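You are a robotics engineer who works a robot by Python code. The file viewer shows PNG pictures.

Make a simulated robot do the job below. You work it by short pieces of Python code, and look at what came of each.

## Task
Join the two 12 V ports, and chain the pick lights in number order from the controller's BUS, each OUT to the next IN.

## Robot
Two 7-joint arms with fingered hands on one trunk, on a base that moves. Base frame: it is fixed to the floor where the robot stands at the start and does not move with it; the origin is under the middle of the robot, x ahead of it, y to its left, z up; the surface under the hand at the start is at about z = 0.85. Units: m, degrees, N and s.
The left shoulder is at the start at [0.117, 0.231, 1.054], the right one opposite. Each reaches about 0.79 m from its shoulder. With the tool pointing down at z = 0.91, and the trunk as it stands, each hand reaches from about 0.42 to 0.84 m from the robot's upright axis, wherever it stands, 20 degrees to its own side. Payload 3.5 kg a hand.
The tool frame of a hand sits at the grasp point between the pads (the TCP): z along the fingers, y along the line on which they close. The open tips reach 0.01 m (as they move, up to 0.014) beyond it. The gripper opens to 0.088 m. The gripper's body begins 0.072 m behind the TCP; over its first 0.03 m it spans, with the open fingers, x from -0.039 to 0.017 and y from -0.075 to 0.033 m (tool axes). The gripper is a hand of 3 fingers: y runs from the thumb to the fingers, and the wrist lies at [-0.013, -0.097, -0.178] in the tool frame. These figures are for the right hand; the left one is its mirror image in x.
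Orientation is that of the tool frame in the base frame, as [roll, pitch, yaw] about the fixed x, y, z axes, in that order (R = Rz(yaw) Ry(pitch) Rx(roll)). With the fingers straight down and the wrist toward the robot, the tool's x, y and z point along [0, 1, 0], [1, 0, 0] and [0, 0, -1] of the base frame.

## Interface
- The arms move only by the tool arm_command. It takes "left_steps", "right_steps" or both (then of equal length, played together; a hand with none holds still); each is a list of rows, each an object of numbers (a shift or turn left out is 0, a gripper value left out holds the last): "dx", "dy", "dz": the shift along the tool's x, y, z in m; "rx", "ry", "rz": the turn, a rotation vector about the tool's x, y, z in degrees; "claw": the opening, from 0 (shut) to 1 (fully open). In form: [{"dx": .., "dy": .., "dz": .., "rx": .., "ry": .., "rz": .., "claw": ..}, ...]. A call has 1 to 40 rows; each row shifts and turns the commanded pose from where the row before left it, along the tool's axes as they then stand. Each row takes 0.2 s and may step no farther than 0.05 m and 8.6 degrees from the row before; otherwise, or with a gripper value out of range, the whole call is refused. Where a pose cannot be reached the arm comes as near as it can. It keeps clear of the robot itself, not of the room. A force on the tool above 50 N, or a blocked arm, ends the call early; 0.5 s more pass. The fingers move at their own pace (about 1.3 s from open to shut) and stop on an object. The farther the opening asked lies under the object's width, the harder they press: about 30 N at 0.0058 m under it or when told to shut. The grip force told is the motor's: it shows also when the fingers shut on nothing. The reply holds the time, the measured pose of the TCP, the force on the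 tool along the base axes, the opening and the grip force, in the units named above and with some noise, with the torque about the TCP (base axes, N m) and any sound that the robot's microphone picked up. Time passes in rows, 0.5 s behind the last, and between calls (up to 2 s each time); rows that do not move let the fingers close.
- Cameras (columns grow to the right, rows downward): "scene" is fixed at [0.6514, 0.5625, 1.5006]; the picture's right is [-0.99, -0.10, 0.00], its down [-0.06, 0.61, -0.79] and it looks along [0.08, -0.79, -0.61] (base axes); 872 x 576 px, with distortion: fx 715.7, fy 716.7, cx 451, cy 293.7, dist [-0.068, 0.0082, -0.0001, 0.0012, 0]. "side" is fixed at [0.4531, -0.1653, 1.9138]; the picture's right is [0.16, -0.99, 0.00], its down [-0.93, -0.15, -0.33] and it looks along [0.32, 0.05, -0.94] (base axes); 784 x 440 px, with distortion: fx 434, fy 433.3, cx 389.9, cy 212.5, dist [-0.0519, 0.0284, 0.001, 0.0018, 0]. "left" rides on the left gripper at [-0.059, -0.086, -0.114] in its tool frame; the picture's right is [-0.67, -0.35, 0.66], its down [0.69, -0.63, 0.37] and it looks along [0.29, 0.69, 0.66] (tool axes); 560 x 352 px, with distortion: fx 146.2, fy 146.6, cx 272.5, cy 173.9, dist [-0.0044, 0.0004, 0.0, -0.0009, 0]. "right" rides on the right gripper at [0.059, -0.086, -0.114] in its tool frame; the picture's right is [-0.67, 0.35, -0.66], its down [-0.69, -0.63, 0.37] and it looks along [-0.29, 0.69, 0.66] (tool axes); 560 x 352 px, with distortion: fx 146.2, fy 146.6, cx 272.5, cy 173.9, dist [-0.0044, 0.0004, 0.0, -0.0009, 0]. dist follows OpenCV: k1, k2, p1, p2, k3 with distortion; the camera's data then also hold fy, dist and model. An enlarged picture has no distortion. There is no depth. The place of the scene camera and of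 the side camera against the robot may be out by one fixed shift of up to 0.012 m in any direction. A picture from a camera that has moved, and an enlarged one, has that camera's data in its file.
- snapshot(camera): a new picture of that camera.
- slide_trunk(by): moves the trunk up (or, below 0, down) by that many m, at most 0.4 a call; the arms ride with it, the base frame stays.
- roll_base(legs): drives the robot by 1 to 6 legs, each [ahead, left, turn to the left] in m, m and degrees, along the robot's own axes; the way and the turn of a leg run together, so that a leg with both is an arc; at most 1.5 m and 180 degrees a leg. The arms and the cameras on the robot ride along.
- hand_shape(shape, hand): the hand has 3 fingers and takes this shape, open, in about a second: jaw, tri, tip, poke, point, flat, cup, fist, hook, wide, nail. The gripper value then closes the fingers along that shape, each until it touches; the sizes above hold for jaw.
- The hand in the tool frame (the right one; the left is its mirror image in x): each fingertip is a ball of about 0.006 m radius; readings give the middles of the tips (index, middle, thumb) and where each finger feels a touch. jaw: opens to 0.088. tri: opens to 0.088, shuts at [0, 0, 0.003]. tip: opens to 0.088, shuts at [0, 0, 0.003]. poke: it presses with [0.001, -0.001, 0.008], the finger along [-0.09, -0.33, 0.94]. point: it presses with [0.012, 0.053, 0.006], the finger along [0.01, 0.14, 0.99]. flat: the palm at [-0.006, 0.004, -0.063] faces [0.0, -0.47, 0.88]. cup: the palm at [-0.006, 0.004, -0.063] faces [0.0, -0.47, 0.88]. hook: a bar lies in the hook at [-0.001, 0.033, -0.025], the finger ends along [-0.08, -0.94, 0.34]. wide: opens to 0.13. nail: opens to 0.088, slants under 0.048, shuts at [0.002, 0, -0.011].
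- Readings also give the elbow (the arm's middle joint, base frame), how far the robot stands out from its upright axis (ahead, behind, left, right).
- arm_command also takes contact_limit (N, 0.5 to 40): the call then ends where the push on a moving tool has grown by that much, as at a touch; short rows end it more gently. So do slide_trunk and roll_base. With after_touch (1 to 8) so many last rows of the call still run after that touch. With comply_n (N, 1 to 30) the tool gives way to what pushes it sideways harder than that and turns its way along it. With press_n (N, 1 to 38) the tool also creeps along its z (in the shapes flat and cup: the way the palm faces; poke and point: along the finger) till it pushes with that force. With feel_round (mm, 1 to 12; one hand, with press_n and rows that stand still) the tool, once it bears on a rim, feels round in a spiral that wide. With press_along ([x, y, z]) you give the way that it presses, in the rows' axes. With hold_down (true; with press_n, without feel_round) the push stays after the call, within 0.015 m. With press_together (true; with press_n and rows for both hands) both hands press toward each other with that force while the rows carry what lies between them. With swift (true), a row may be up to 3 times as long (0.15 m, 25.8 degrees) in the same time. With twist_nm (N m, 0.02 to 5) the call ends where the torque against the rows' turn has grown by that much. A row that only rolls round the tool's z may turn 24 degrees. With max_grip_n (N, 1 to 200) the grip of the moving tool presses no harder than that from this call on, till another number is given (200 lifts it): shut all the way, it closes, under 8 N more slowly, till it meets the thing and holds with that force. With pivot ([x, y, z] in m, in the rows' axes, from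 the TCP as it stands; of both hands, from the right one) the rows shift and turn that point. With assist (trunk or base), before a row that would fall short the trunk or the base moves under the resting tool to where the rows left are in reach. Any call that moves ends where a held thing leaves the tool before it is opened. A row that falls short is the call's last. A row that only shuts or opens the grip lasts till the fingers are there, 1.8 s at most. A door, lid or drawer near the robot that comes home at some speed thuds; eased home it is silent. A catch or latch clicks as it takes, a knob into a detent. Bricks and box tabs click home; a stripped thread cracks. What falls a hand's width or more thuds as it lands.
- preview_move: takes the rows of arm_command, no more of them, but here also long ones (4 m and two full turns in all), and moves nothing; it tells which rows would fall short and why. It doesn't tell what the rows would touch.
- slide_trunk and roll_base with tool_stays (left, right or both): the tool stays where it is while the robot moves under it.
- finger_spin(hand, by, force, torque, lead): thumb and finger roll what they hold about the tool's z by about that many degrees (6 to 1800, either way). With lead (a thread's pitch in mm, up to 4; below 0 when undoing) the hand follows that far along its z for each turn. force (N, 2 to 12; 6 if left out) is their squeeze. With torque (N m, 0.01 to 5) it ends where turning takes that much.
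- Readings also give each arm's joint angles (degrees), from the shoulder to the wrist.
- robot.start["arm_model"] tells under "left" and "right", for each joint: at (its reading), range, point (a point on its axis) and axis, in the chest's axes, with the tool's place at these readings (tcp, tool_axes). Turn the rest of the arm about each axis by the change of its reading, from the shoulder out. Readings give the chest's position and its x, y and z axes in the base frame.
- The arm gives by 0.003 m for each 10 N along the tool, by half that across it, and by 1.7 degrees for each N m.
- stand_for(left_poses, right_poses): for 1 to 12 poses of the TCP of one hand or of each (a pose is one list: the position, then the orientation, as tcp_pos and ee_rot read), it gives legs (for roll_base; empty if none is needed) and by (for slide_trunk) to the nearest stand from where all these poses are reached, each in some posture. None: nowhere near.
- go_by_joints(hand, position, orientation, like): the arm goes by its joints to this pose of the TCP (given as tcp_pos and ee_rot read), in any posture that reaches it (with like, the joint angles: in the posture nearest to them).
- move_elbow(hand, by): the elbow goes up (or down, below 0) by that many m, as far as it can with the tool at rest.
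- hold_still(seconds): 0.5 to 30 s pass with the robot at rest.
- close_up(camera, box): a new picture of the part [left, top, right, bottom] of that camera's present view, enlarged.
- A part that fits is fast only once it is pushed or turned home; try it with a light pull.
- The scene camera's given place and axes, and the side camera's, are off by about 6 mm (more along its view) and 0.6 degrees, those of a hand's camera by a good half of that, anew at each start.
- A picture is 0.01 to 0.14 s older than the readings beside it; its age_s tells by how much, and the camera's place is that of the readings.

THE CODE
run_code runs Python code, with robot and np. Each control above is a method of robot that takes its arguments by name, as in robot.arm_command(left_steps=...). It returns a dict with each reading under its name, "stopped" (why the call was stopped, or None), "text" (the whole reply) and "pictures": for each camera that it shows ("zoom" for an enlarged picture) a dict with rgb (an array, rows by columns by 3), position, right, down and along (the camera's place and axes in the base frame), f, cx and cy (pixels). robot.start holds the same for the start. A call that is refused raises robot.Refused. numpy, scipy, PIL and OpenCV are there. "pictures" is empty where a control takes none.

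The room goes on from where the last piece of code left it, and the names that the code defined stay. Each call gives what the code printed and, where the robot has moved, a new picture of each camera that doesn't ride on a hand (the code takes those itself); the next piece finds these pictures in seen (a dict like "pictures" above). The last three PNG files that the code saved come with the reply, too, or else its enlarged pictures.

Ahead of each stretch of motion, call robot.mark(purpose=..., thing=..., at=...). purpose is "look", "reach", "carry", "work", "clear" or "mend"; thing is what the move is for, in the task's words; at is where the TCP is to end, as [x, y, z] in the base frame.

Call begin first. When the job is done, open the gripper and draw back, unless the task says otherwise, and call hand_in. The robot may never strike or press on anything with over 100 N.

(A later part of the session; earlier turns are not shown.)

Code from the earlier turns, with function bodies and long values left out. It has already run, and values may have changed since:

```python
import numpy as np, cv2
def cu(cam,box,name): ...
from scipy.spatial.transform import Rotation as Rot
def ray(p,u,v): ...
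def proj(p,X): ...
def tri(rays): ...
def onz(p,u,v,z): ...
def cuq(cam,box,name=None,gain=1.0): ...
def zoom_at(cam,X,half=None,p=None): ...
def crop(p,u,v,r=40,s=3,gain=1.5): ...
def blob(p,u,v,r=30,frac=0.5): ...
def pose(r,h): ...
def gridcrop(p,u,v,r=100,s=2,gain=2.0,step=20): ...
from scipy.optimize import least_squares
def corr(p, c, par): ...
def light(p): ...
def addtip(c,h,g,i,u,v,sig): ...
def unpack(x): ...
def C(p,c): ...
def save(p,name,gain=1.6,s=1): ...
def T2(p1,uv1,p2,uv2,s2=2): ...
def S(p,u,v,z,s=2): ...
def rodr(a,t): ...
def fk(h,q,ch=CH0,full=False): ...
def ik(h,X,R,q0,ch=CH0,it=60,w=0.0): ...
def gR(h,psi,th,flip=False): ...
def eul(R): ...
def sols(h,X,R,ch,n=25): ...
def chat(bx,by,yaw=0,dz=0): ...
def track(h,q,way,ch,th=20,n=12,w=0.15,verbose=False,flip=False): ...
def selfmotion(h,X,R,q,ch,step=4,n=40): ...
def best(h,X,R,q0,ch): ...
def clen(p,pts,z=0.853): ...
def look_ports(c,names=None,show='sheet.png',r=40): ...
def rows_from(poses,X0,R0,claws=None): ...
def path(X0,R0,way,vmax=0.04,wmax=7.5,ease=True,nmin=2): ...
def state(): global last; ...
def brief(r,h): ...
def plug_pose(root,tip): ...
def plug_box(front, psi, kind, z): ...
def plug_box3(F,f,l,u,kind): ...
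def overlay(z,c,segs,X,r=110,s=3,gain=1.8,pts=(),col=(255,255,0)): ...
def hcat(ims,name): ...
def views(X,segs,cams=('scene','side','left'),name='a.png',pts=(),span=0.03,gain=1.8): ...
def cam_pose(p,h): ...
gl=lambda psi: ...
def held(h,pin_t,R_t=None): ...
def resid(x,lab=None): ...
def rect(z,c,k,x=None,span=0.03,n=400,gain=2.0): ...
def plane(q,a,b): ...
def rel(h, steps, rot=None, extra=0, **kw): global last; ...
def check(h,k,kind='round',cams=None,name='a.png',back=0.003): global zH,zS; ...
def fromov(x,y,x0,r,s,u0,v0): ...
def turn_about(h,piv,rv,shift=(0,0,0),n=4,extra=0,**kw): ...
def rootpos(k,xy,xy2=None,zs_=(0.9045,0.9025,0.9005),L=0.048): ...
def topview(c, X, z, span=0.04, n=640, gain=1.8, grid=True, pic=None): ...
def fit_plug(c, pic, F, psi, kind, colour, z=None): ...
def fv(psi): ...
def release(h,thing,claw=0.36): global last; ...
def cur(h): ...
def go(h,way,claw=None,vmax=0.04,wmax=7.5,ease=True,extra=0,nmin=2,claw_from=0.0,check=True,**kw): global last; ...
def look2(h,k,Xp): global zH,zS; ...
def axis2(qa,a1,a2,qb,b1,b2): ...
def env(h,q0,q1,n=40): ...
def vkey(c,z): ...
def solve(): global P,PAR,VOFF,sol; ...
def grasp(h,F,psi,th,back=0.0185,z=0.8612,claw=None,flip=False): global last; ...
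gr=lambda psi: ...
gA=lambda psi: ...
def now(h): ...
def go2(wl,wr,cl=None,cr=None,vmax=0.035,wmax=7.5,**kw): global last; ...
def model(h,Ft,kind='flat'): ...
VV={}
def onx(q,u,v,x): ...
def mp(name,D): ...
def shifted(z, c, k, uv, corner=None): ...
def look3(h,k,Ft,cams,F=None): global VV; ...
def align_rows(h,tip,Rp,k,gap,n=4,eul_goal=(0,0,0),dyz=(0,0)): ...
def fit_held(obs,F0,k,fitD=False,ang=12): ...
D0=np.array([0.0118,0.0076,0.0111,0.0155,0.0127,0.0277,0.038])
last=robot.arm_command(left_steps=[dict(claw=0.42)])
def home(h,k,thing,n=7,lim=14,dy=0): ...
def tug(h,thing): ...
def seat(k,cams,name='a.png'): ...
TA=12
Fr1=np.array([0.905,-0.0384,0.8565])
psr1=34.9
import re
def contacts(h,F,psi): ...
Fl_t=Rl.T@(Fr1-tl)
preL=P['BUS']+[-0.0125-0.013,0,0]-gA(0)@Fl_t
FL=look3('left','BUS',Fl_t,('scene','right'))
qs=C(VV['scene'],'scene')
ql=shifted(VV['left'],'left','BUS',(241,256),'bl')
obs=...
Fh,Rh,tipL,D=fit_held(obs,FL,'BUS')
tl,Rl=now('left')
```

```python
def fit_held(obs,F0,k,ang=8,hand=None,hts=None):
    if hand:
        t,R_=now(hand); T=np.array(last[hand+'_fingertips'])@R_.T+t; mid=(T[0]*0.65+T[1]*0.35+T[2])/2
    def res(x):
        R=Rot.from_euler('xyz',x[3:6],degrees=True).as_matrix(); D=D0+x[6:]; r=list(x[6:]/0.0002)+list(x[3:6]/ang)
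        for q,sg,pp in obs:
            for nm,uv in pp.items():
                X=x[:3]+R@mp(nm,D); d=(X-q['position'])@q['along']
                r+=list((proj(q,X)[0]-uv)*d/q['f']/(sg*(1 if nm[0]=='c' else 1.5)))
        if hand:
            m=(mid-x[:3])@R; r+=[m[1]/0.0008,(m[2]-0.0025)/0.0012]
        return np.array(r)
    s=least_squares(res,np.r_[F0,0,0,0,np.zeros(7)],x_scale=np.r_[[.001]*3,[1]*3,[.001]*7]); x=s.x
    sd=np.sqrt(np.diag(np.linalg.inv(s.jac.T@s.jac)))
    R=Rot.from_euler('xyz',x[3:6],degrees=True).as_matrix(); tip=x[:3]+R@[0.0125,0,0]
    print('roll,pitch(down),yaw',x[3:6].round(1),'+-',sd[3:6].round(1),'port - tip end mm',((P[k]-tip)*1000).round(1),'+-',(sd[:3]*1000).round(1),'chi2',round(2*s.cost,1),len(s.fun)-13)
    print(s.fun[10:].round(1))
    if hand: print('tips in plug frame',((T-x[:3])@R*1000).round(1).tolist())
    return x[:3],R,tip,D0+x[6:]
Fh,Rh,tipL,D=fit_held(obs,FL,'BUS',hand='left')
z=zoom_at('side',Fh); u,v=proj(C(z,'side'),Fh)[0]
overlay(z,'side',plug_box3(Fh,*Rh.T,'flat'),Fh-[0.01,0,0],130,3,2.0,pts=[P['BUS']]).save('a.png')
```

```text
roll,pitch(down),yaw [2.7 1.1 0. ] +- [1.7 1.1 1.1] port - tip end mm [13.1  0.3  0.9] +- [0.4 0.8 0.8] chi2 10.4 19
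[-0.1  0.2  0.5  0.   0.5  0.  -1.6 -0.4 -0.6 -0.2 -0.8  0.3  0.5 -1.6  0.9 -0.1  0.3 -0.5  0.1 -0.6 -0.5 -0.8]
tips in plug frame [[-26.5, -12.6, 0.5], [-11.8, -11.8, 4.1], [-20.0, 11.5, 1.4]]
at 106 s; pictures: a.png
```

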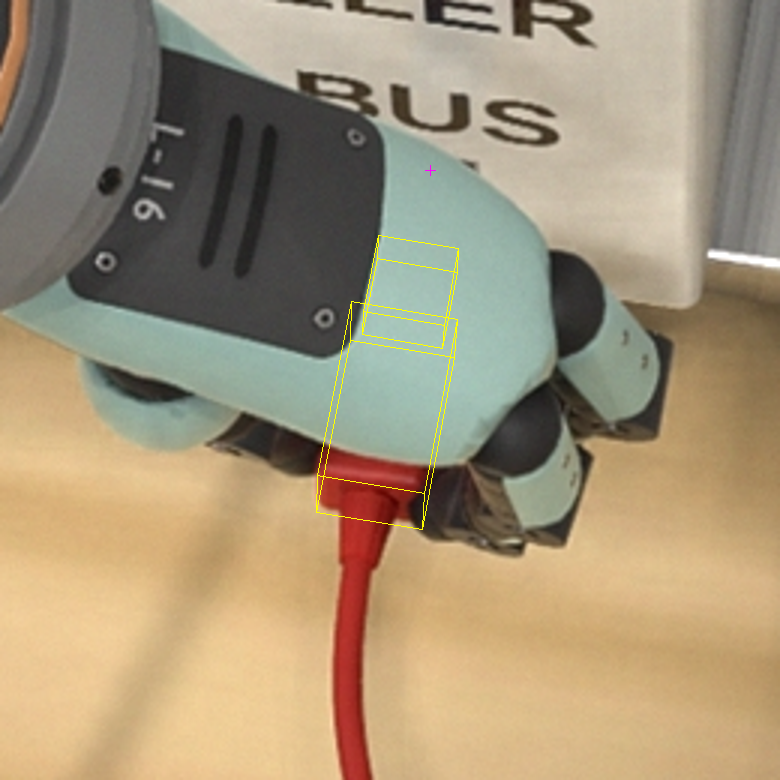

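```python
qd=C(z,'side'); u0,v0=np.round(proj(qd,Fh-[0.01,0,0])[0])
obs.append((qd,.0003,{'root':fromov(358,567,0,130,3,u0,v0)}))
Fh,Rh,tipL,D=fit_held(obs,FL,'BUS',hand='left')
def feed(h,tip,Rp,k,thing,eul_goal=(0,0,0),dyz=(0,0),lim=5,depth=0.012):
    global last
    t0,R=now(h)
    robot.mark(purpose="work",thing=thing,at=[float(v) for v in t0+(P[k]-tip)+[0.0125,0,0]])
    rows=align_rows(h,tip,Rp,k,0.003,eul_goal=eul_goal,dyz=dyz)
    for r_ in rows: R=R@Rot.from_rotvec(np.radians([r_['rx'],r_['ry'],r_['rz']])).as_matrix()
    v=R.T@[0.002,0,0]; rows+=[dict(dx=float(v[0]),dy=float(v[1]),dz=float(v[2]))]*int(round((depth+0.003)/0.002))
    pv=robot.preview_move(**{h+'_steps':rows})
    if not pv['text'].startswith('every'): print(pv['text']); return
    last=robot.arm_command(**{h+'_steps':rows},contact_limit=lim); brief(last,h)
    d=now(h)[0]-t0; print('moved',d,'depth by the hand',d[0]-(P[k]-tip)[0])
e=Rot.from_matrix(Rh).as_euler('xyz',degrees=True)
feed('left',tipL,Rh,'BUS',"red plug into the controller's BUS",eul_goal=(e[0]*0.3,e[1]*0.3,e[2]*0.3-0.7))
seat('BUS',('scene','side','left'))
```

```text
roll,pitch(down),yaw [2.8 0.8 0.3] +- [1.7 1.  1. ] port - tip end mm [13.2  0.1  0.7] +- [0.3 0.7 0.7] chi2 10.8 21
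[-0.   0.1  0.4  0.   0.4  0.  -1.5 -0.4 -0.5 -0.2 -0.8  0.3  0.6 -1.6  1.  -0.2  0.4 -0.5  0.3 -0.7  0.  -0.5 -0.5 -0.8]
tips in plug frame [[-26.5, -12.6, 0.6], [-11.8, -11.9, 4.1], [-19.9, 11.5, 1.4]]
t 107.7 left tcp [ 0.9183 -0.0472  0.9064] rot [178.2, -12.3, -0.7] F [0.3, 0.1, -0.5] T [0.03, 0.0, 0.05] open 0.0081 grip 23.7
  tips [[-0.0125, 0.0074, 0.0022], [0.0095, 0.0111, 0.004], [-0.001, -0.0106, 0.0017]] q [99.9, 42.6, -64.2, 44.3, 144.4, -87.4, -52.7] elbow [0.6105, 0.1233, 1.0558] stopped stopped in row 9 (left hand): the force on the tool changed by as much as was asked; the commanded pose now lies on the row's line, as far along as the tool got
  >> left_touch: [[-0.0118, 0.0053, 0.0031], [0.0102, 0.0088, 0.0032], [-0.0016, -0.0073, 0.0021]]
  >> left joints allow a turn about the tool's z of: [10.0, -190.0]
  >> stopped in row 9 (left hand): the force on the tool changed by as much as was asked; the commanded pose now lies on the row's line, as far along as the tool got
moved [ 0.0155  0.0017 -0.0003] depth by the hand 0.0023400962243651513
at 108 s; pictures: scene, side, a.png
```

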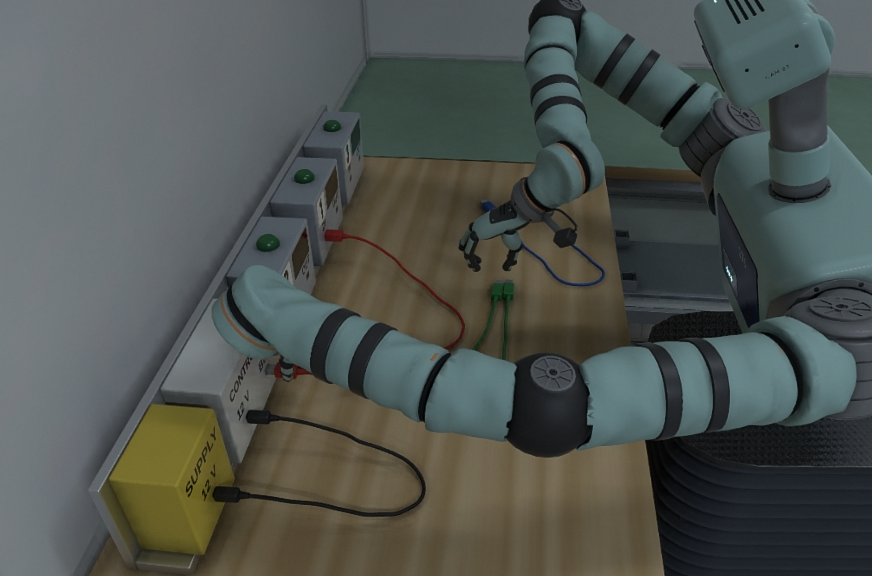

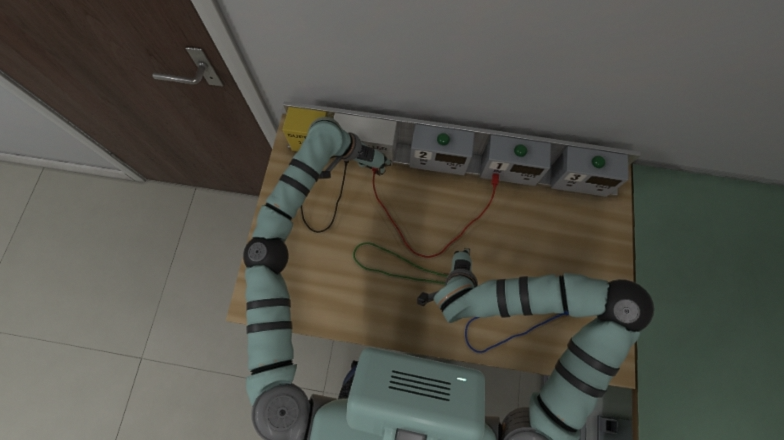

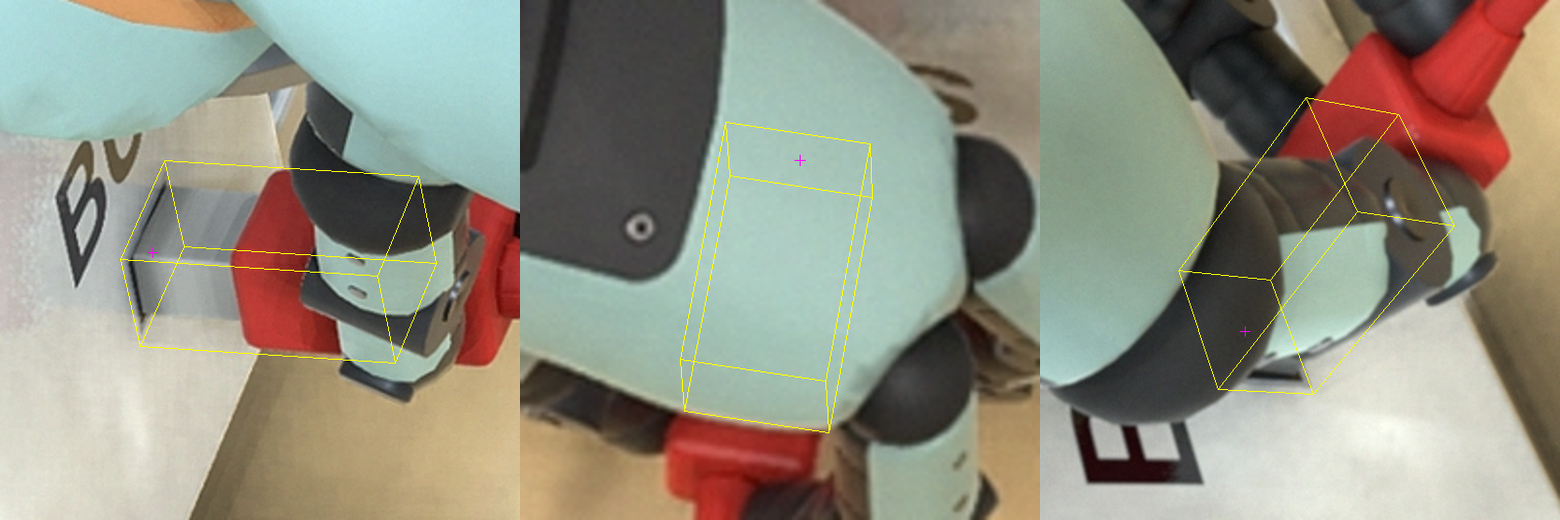

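```python
FL=look3('left','BUS',None,('scene','side'),F=P['BUS']-[0.018,0,0])
```

```text
scene px/mm 4.86 port [[423.4312 317.4096]]
side px/mm 2.31 port [[404.2781 201.2283]]
left [[240.1139 218.8649]]
at 108 s; pictures: a.png, b.png
```

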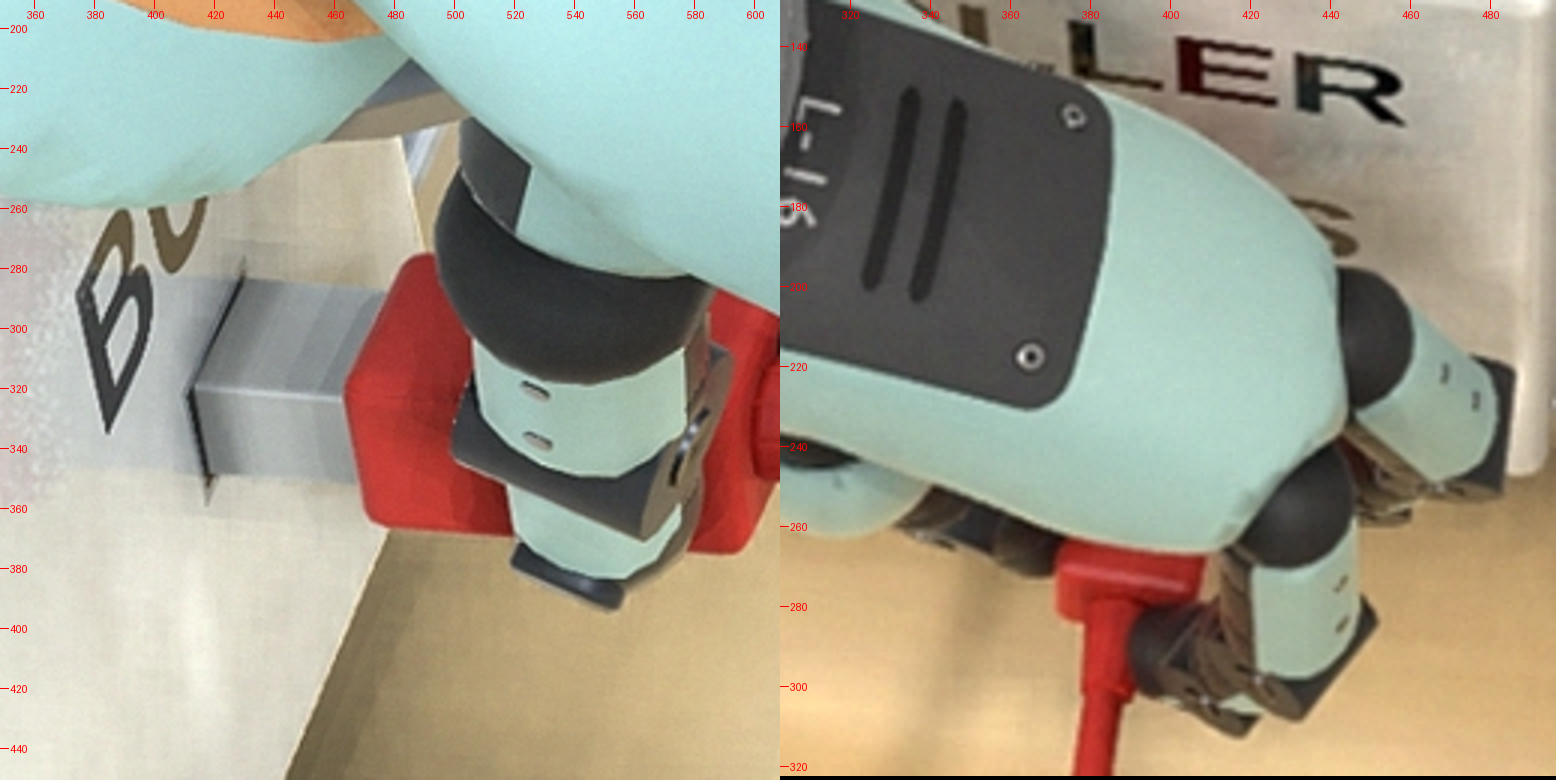

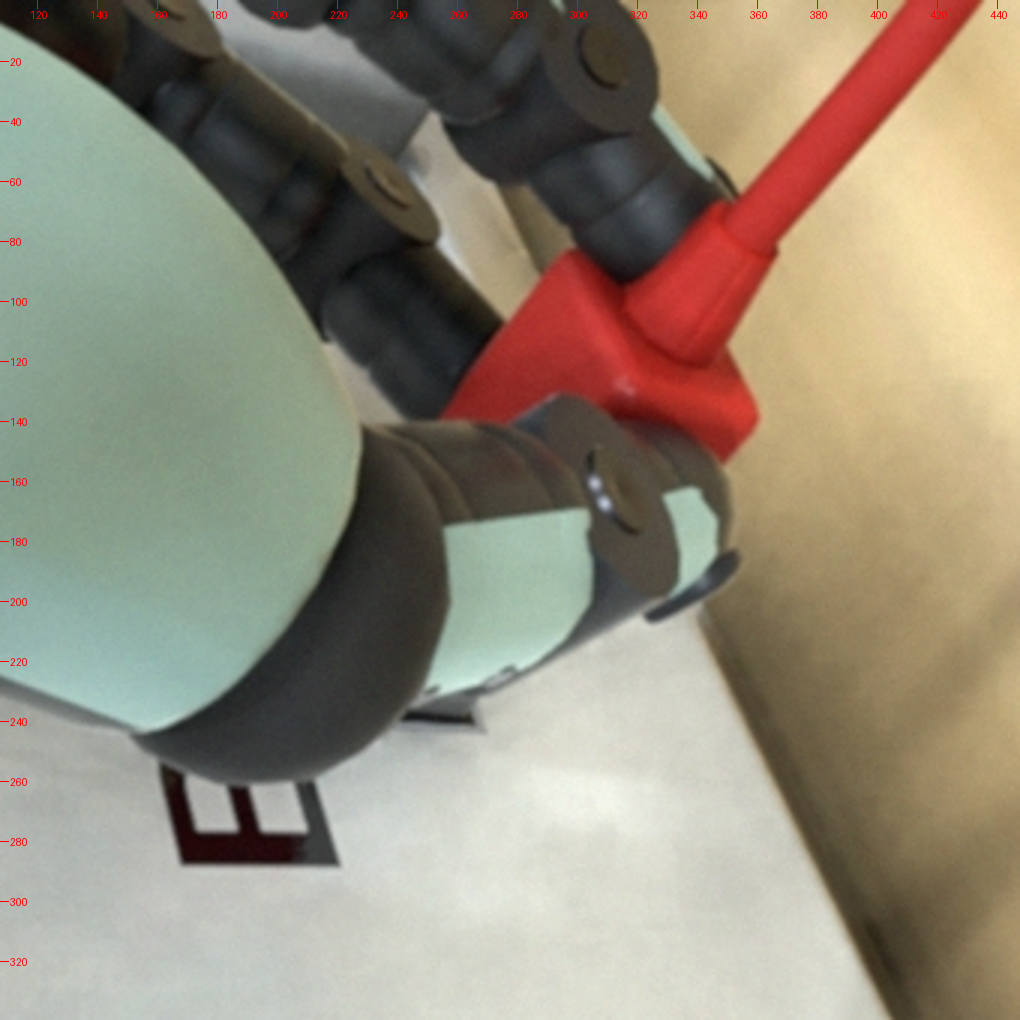

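```python
ok=home('left','BUS','red plug',n=12,lim=24); seat('BUS',('scene','side','left'),'a.png')
```

```text
t 109.7 left tcp [ 0.9193 -0.0501  0.9072] rot [177.9, -11.8, -1.2] F [-11.2, -1.1, -0.2] T [-0.12, 0.07, -0.13] open 0.0056 grip 25.1
  tips [[-0.0061, 0.0104, 0.0028], [0.0099, 0.0127, 0.0052], [0.0006, -0.0087, 0.0016]] q [99.5, 39.1, -59.2, 38.5, 142.5, -92.1, -53.0] elbow [0.6164, 0.1098, 1.0516] stopped stopped in row 6 (left hand): the force on the tool changed by as much as was asked; the commanded pose now lies on the row's line, as far along as the tool got
  >> left_touch: [[-0.0059, 0.0083, 0.004], [0.0086, 0.009, 0.0047], [0.0005, -0.0058, 0.0022]]
  >> left joints allow a turn about the tool's z of: [0.0, -190.0]
  >> stopped in row 6 (left hand): the force on the tool changed by as much as was asked; the commanded pose now lies on the row's line, as far along as the tool got
moved [ 0.0019 -0.0025  0.0013]
at 110 s; pictures: scene, side, a.png
```

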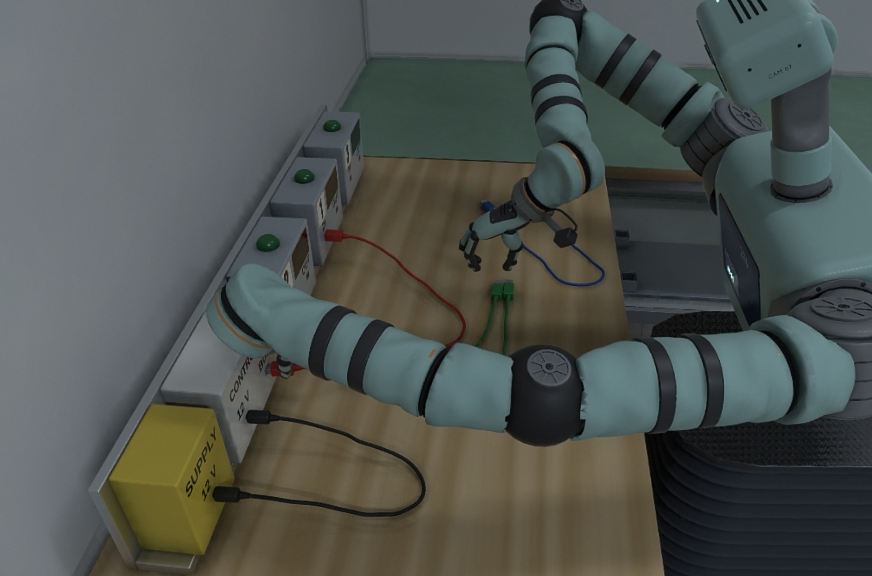

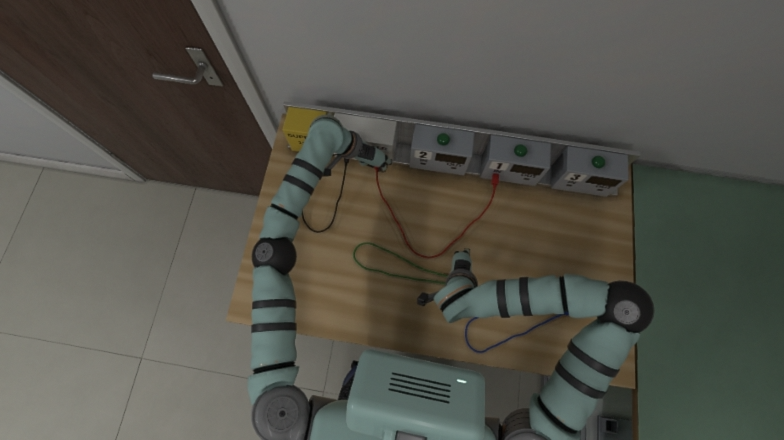

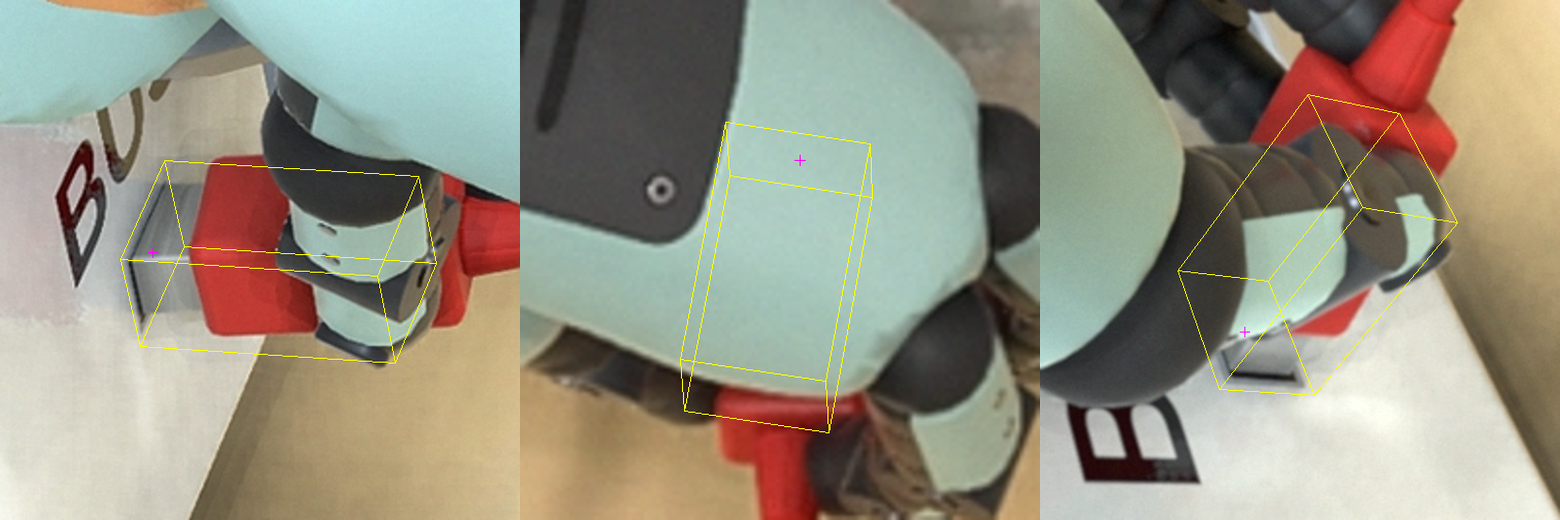

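```python
rel('left',[[0,0.0015,-0.0002],[0,0.0015,-0.0002],[0,0.001,0]],extra=2)
seat('BUS',('scene','side','left'),'a.png')
```

```text
t 110.8 left tcp [ 0.9216 -0.0453  0.909 ] rot [177.7, -12.1, -1.2] F [-10.5, -6.3, -1.4] T [-0.1, 0.06, -0.15] open 0.0057 grip 25.0
  tips [[-0.0061, 0.0104, 0.0028], [0.0097, 0.0133, 0.0054], [0.0001, -0.009, 0.0024]] q [99.1, 39.9, -59.0, 39.6, 142.3, -91.7, -53.0] elbow [0.614, 0.1141, 1.0509] stopped None
  >> left_mean force: [-10.59, -6.23, -1.23]
  >> left_touch: [[-0.0055, 0.0094, 0.0034], [0.0095, 0.0094, 0.0042], [0.0023, -0.0056, 0.0011]]
  >> right_mean force: [0.2, 0.12, -0.42]
  >> left joints allow a turn about the tool's z of: [0.0, -190.0]
at 111 s; pictures: scene, side, a.png
```

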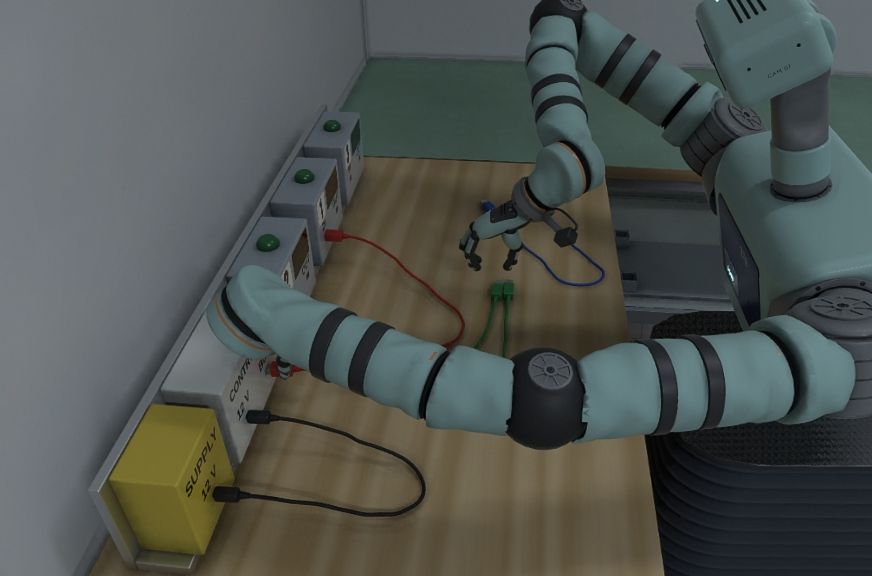

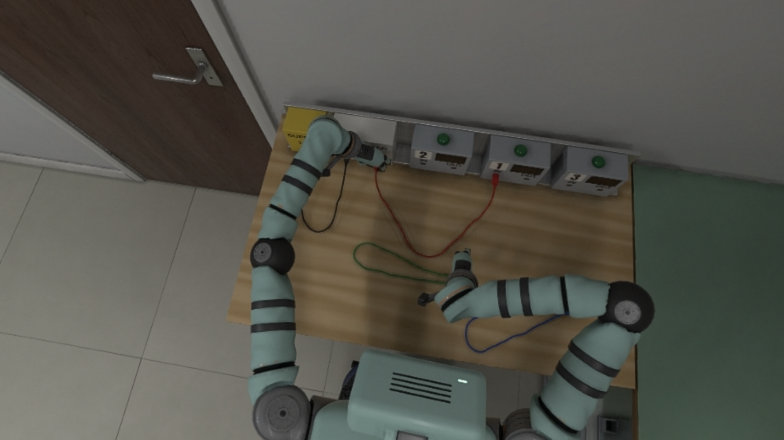

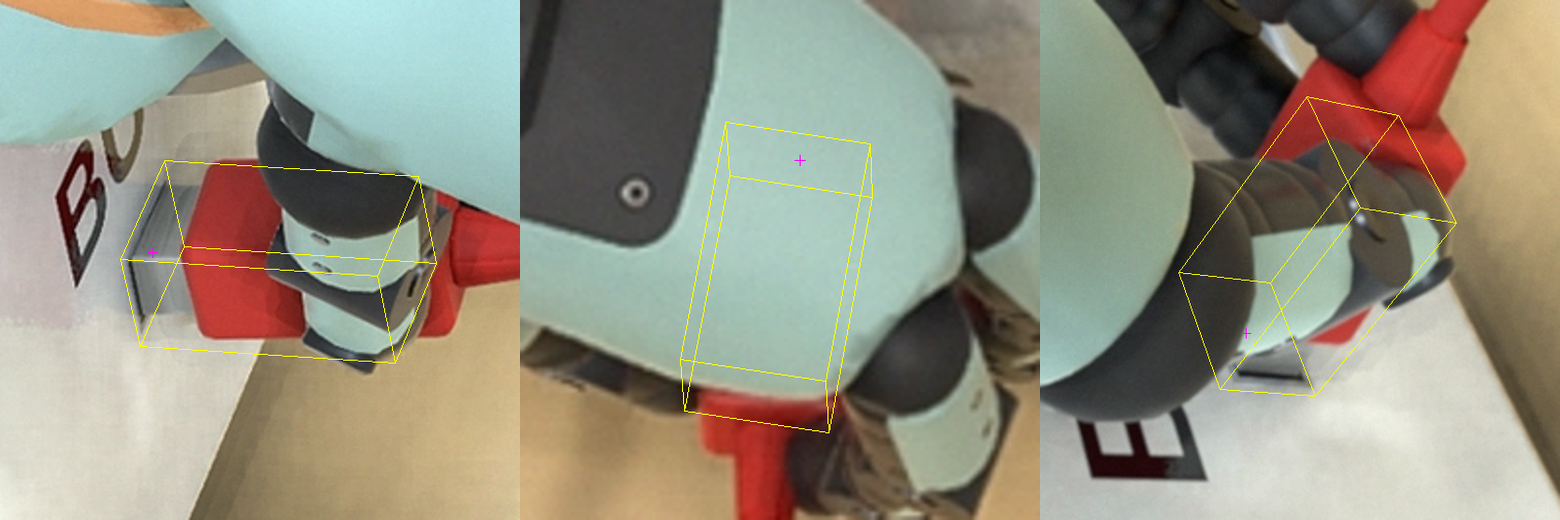

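```python
t,R=now('left')
for ang in(7,5,3):
    w=R.T@[0,0,-ang]; v=R.T@[0,0,-0.002]
    pv=robot.preview_move(left_steps=[dict(dx=float(v[0]),dy=float(v[1]),dz=float(v[2]),rx=float(w[0]),ry=float(w[1]),rz=float(w[2])),dict(dx=0.016)]); print(ang,pv['text'][:300])
```

```text
7 left hand would fall short: row 2 (row 2: the arm is stretched; short by 0.013 m and 0.0 degrees; the last pose is in reach with the trunk moved by -0.05 m; with assist the robot looks for a place from which the rows are in reach)
left fingertips at the last pose, as now bent (base frame): [[0.93, -
5 left hand would fall short: row 2 (row 2: the arm is stretched; short by 0.009 m and 0.0 degrees; the last pose is in reach with the trunk moved by -0.05 m; with assist the robot looks for a place from which the rows are in reach)
left fingertips at the last pose, as now bent (base frame): [[0.931, 
3 left hand would fall short: row 2 (row 2: the arm is stretched; short by 0.005 m and 0.0 degrees; the last pose is in reach with the trunk moved by -0.05 m; with assist the robot looks for a place from which the rows are in reach)
left fingertips at the last pose, as now bent (base frame): [[0.931,
at 111 s; pictures: scene, side
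```

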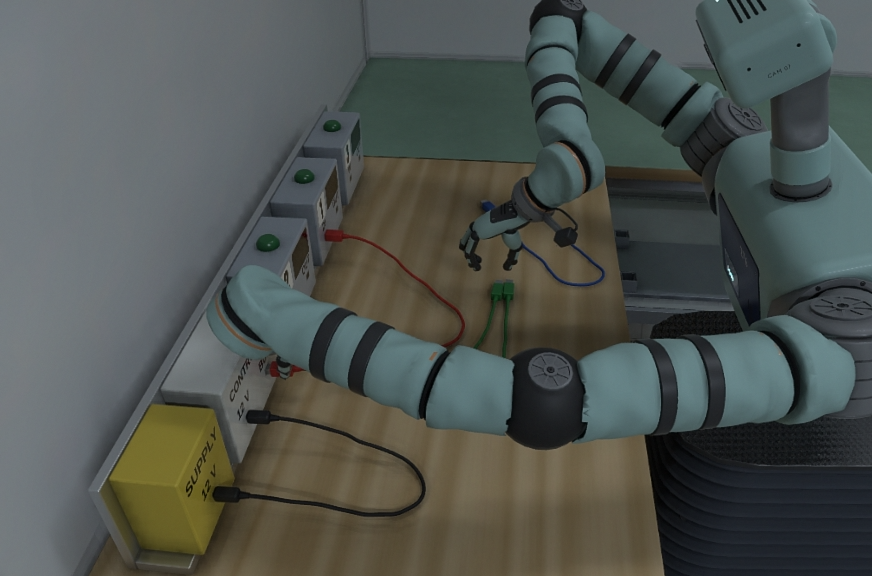

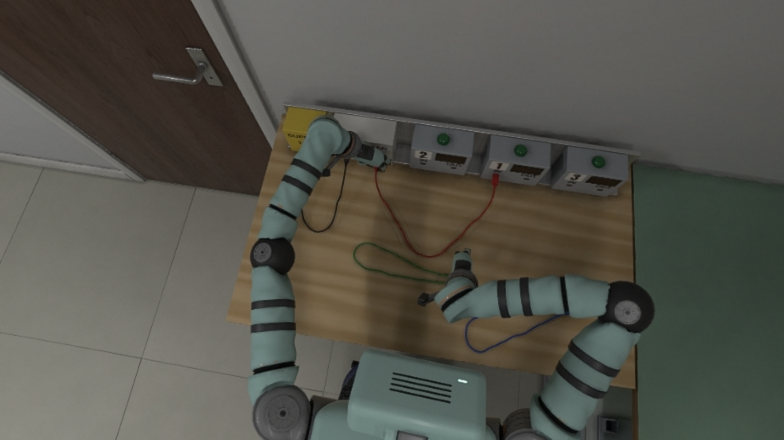

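```python
t,R=now('left')
def plan(pitch,yaw,push):
    dR=Rot.from_euler('yz',[pitch,yaw],degrees=True); sh=np.array([0,0,-0.0022]); ps=[]
    for s in(0.35,0.7,1.0):
        ps.append((t+sh*s,Rot.from_rotvec(dR.as_rotvec()*s).as_matrix()@R))
    rows=rows_from(ps,t,R); v=ps[-1][1].T@[push,0,0]
    return rows,dict(dx=float(v[0]),dy=float(v[1]),dz=float(v[2]))
for pt,yw in[(-5,-5),(-6,-5),(-6,-4),(-7,-5)]:
    rows,pr=plan(pt,yw,0.016); print(pt,yw,robot.preview_move(left_steps=rows+[pr])['text'][:110])
```

```text
-5 -5 every row is in reach
left fingertips at the last pose, as now bent (base frame): [[0.932, -0.053, 0.9], [0.94
-6 -5 every row is in reach
left fingertips at the last pose, as now bent (base frame): [[0.932, -0.053, 0.9], [0.94
-6 -4 every row is in reach
left fingertips at the last pose, as now bent (base frame): [[0.932, -0.053, 0.9], [0.94
-7 -5 every row is in reach
left fingertips at the last pose, as now bent (base frame): [[0.932, -0.053, 0.9], [0.94
at 111 s; pictures: scene, side
```

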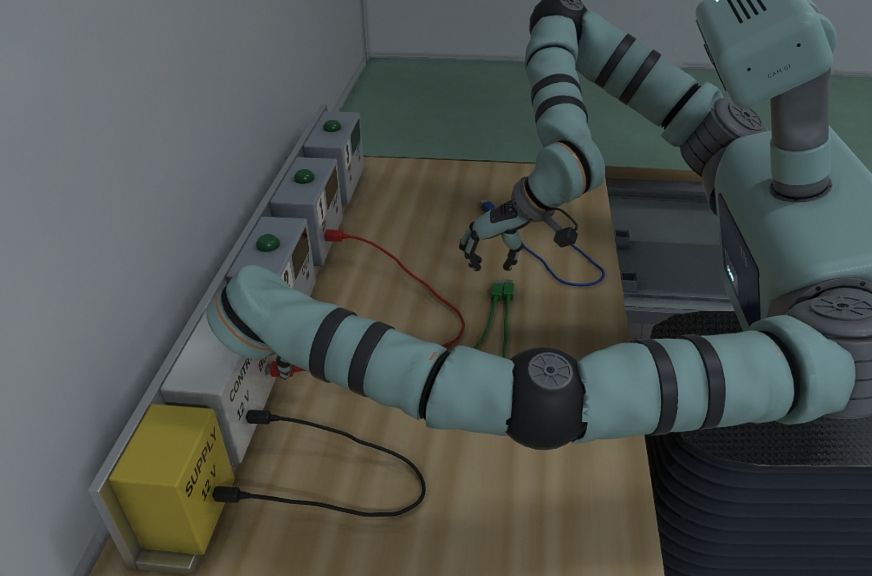

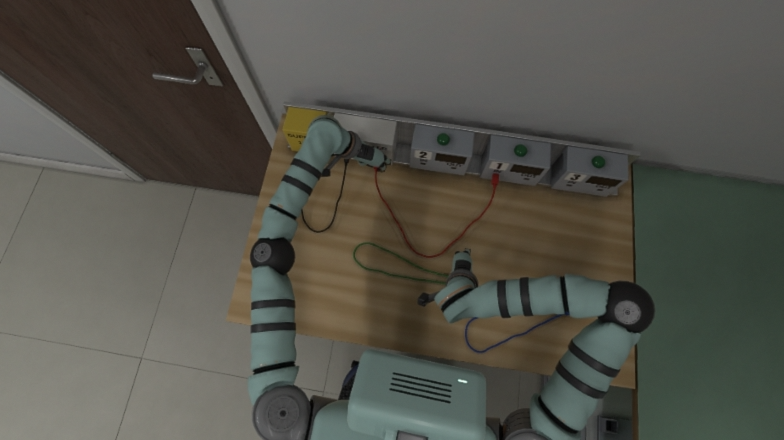

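```python
rows,pr=plan(-5,-5,0.016)
last=robot.arm_command(left_steps=rows+[dict(dx=0.0)]*2); brief(last,'left')
seat('BUS',('scene','side','left'),'a.png')
```

```text
t 112.1 left tcp [ 0.9206 -0.0447  0.9054] rot [178.0, -17.4, -5.8] F [-8.3, -2.8, -1.1] T [-0.05, 0.13, -0.14] open 0.0064 grip 25.2
  tips [[-0.0061, 0.0104, 0.0028], [0.0092, 0.0113, 0.005], [0.0001, -0.009, 0.0024]] q [96.8, 42.0, -57.1, 44.6, 140.3, -89.0, -59.0] elbow [0.6099, 0.1266, 1.0416] stopped None
  >> left_mean force: [-8.24, -3.46, -0.1]
  >> left_touch: [[-0.0063, 0.0078, 0.0035], [0.0086, 0.0082, 0.0046], [0.0007, -0.0067, 0.0012]]
  >> right_mean force: [0.12, -0.09, 0.44]
  >> left joints allow a turn about the tool's z of: [10.0, -60.0]
at 112 s; pictures: scene, side, a.png
```

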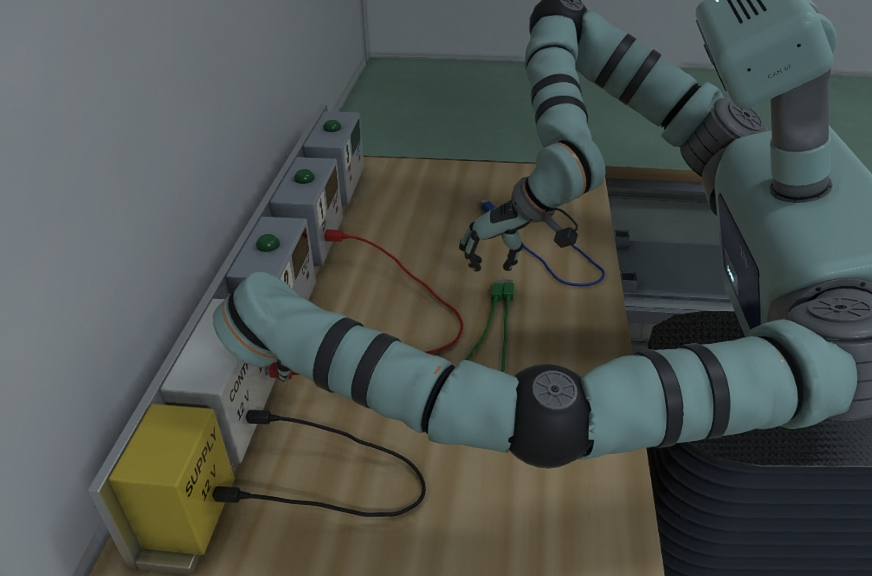

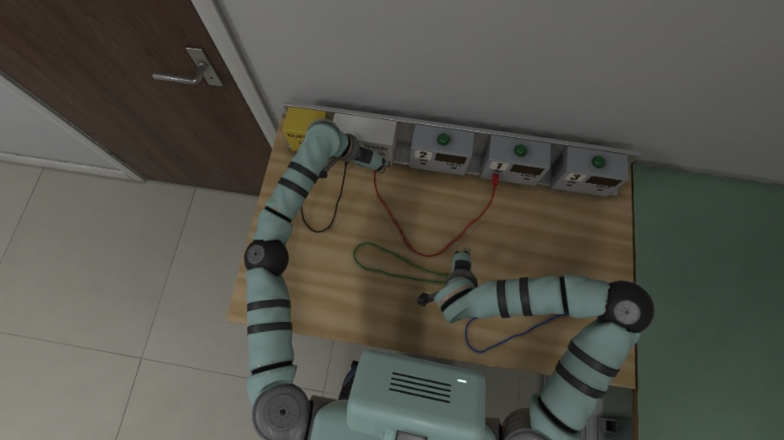

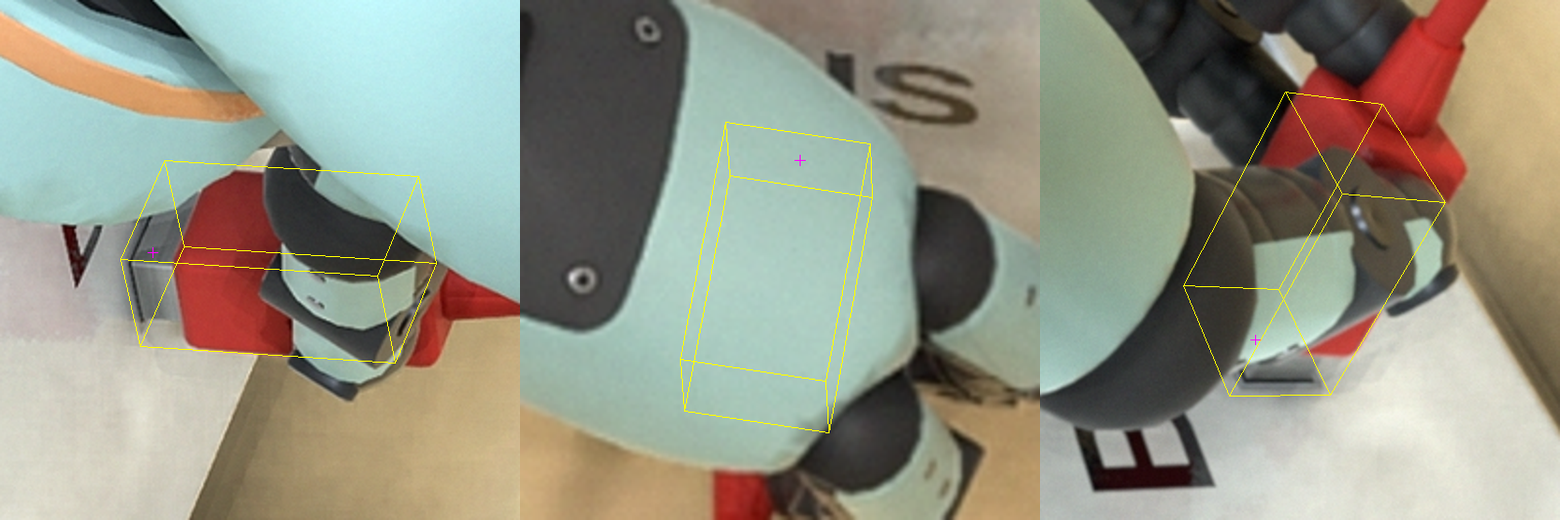

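```python
ok=home('left','BUS','red plug',n=8,lim=19); seat('BUS',('scene','side','left'),'a.png')
```

```text
t 114.1 left tcp [ 0.9269 -0.0453  0.9068] rot [177.8, -16.9, -6.4] F [-14.9, -0.5, 0.2] T [-0.04, 0.11, -0.17] open 0.0064 grip 24.5
  tips [[-0.0085, 0.0099, 0.0036], [0.0068, 0.0128, 0.0052], [0.0006, -0.0095, 0.0017]] q [98.5, 38.4, -56.3, 36.7, 141.5, -92.8, -61.4] elbow [0.6151, 0.1086, 1.0441] stopped stopped in row 8 (left hand): the force on the tool changed by as much as was asked; the commanded pose now lies on the row's line, as far along as the tool got
  >> left_touch: [[-0.0058, 0.0089, 0.0041], [0.0068, 0.0099, 0.0052], [-0.0003, -0.0042, 0.0018]]
  >> left joints allow a turn about the tool's z of: [0.0, -60.0]
  >> heard: snap
  >> stopped in row 8 (left hand): the force on the tool changed by as much as was asked; the commanded pose now lies on the row's line, as far along as the tool got
moved [ 0.0067 -0.0002  0.0008]
at 114 s; pictures: scene, side, a.png
```

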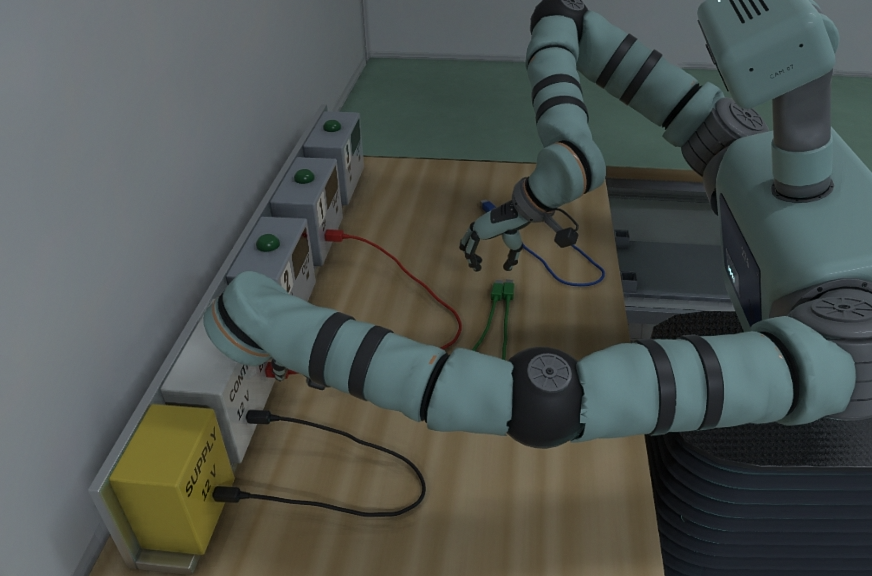

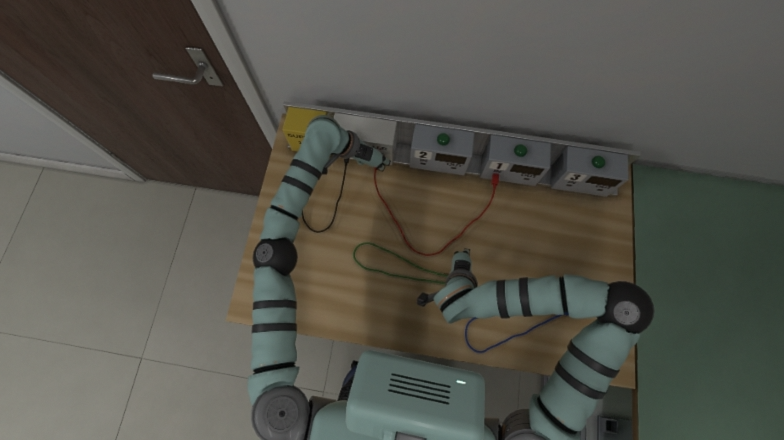

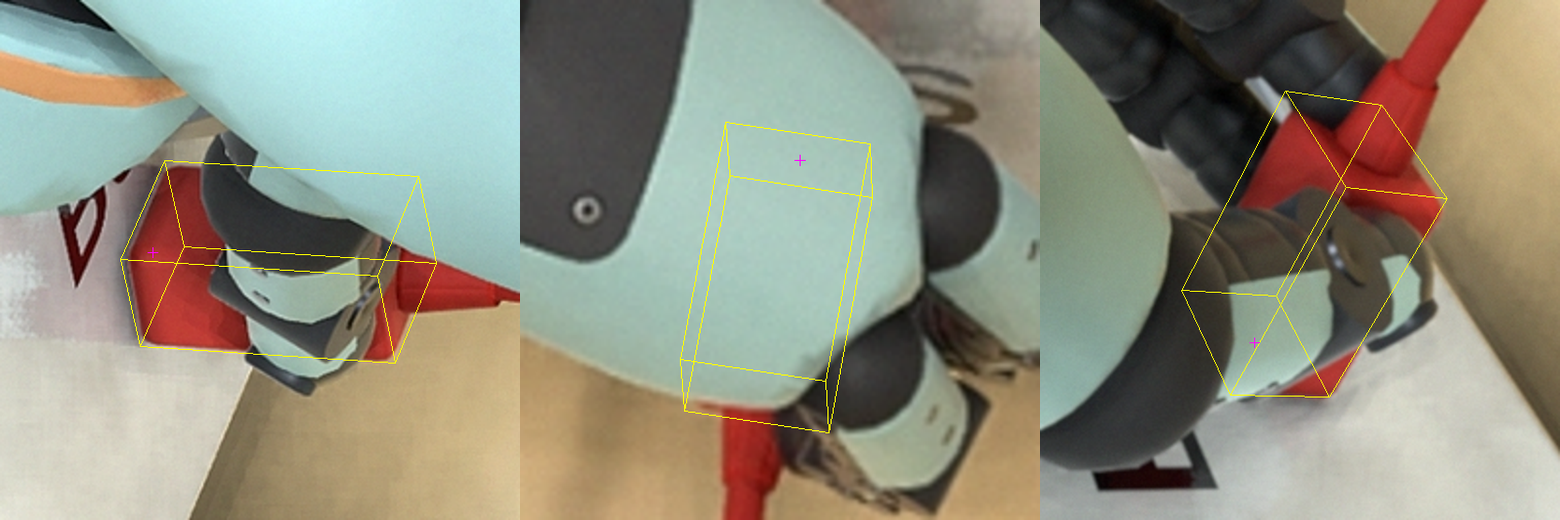

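```python
tug('left',"the red plug in the controller's BUS"); seat('BUS',('scene','side','left'),'a.png')
t,R=now('right')
for th in(12,15,18):
    ps=[(np.array([0.672,-0.29,0.861]),gR('right',-95,th)),(np.array([0.75,-0.22,0.95]),gR('right',-45,th)),(np.array([0.90,-0.168,0.907]),gR('right',0,th)),(np.array([0.946,-0.168,0.907]),gR('right',0,th))]
    print(th,robot.preview_move(right_steps=rows_from(ps,t,R))['text'].split('\n')[0])
```

```text
t 115.2 left tcp [ 0.9229 -0.0453  0.9043] rot [177.7, -17.3, -5.4] F [4.9, -1.9, 2.3] T [-0.05, 0.03, 0.0] open 0.0063 grip 25.2
  tips [[-0.0072, 0.0103, 0.0024], [0.0074, 0.0126, 0.0044], [0.0021, -0.0092, 0.0023]] q [96.7, 41.9, -56.4, 44.4, 139.8, -89.2, -58.7] elbow [0.6098, 0.1287, 1.0442] stopped None
  >> left_mean force: [5.28, -1.58, 1.54]
  >> left_touch: [[-0.0056, 0.0081, 0.0048], [0.0071, 0.0103, 0.0047], [0.002, -0.0053, 0.0025]]
  >> right_mean force: [-0.05, -0.21, 0.23]
  >> left joints allow a turn about the tool's z of: [10.0, -200.0]
12 right hand would fall short: row 4 (row 4: the arm is stretched; short by 0.01 m and 0.0 degrees; the last pose is in reach with the trunk moved by -0.05 m; with assist the robot looks for a place from which the rows are in reach)
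15 every row is in reach
18 every row is in reach
at 115 s; pictures: scene, side, a.png
```

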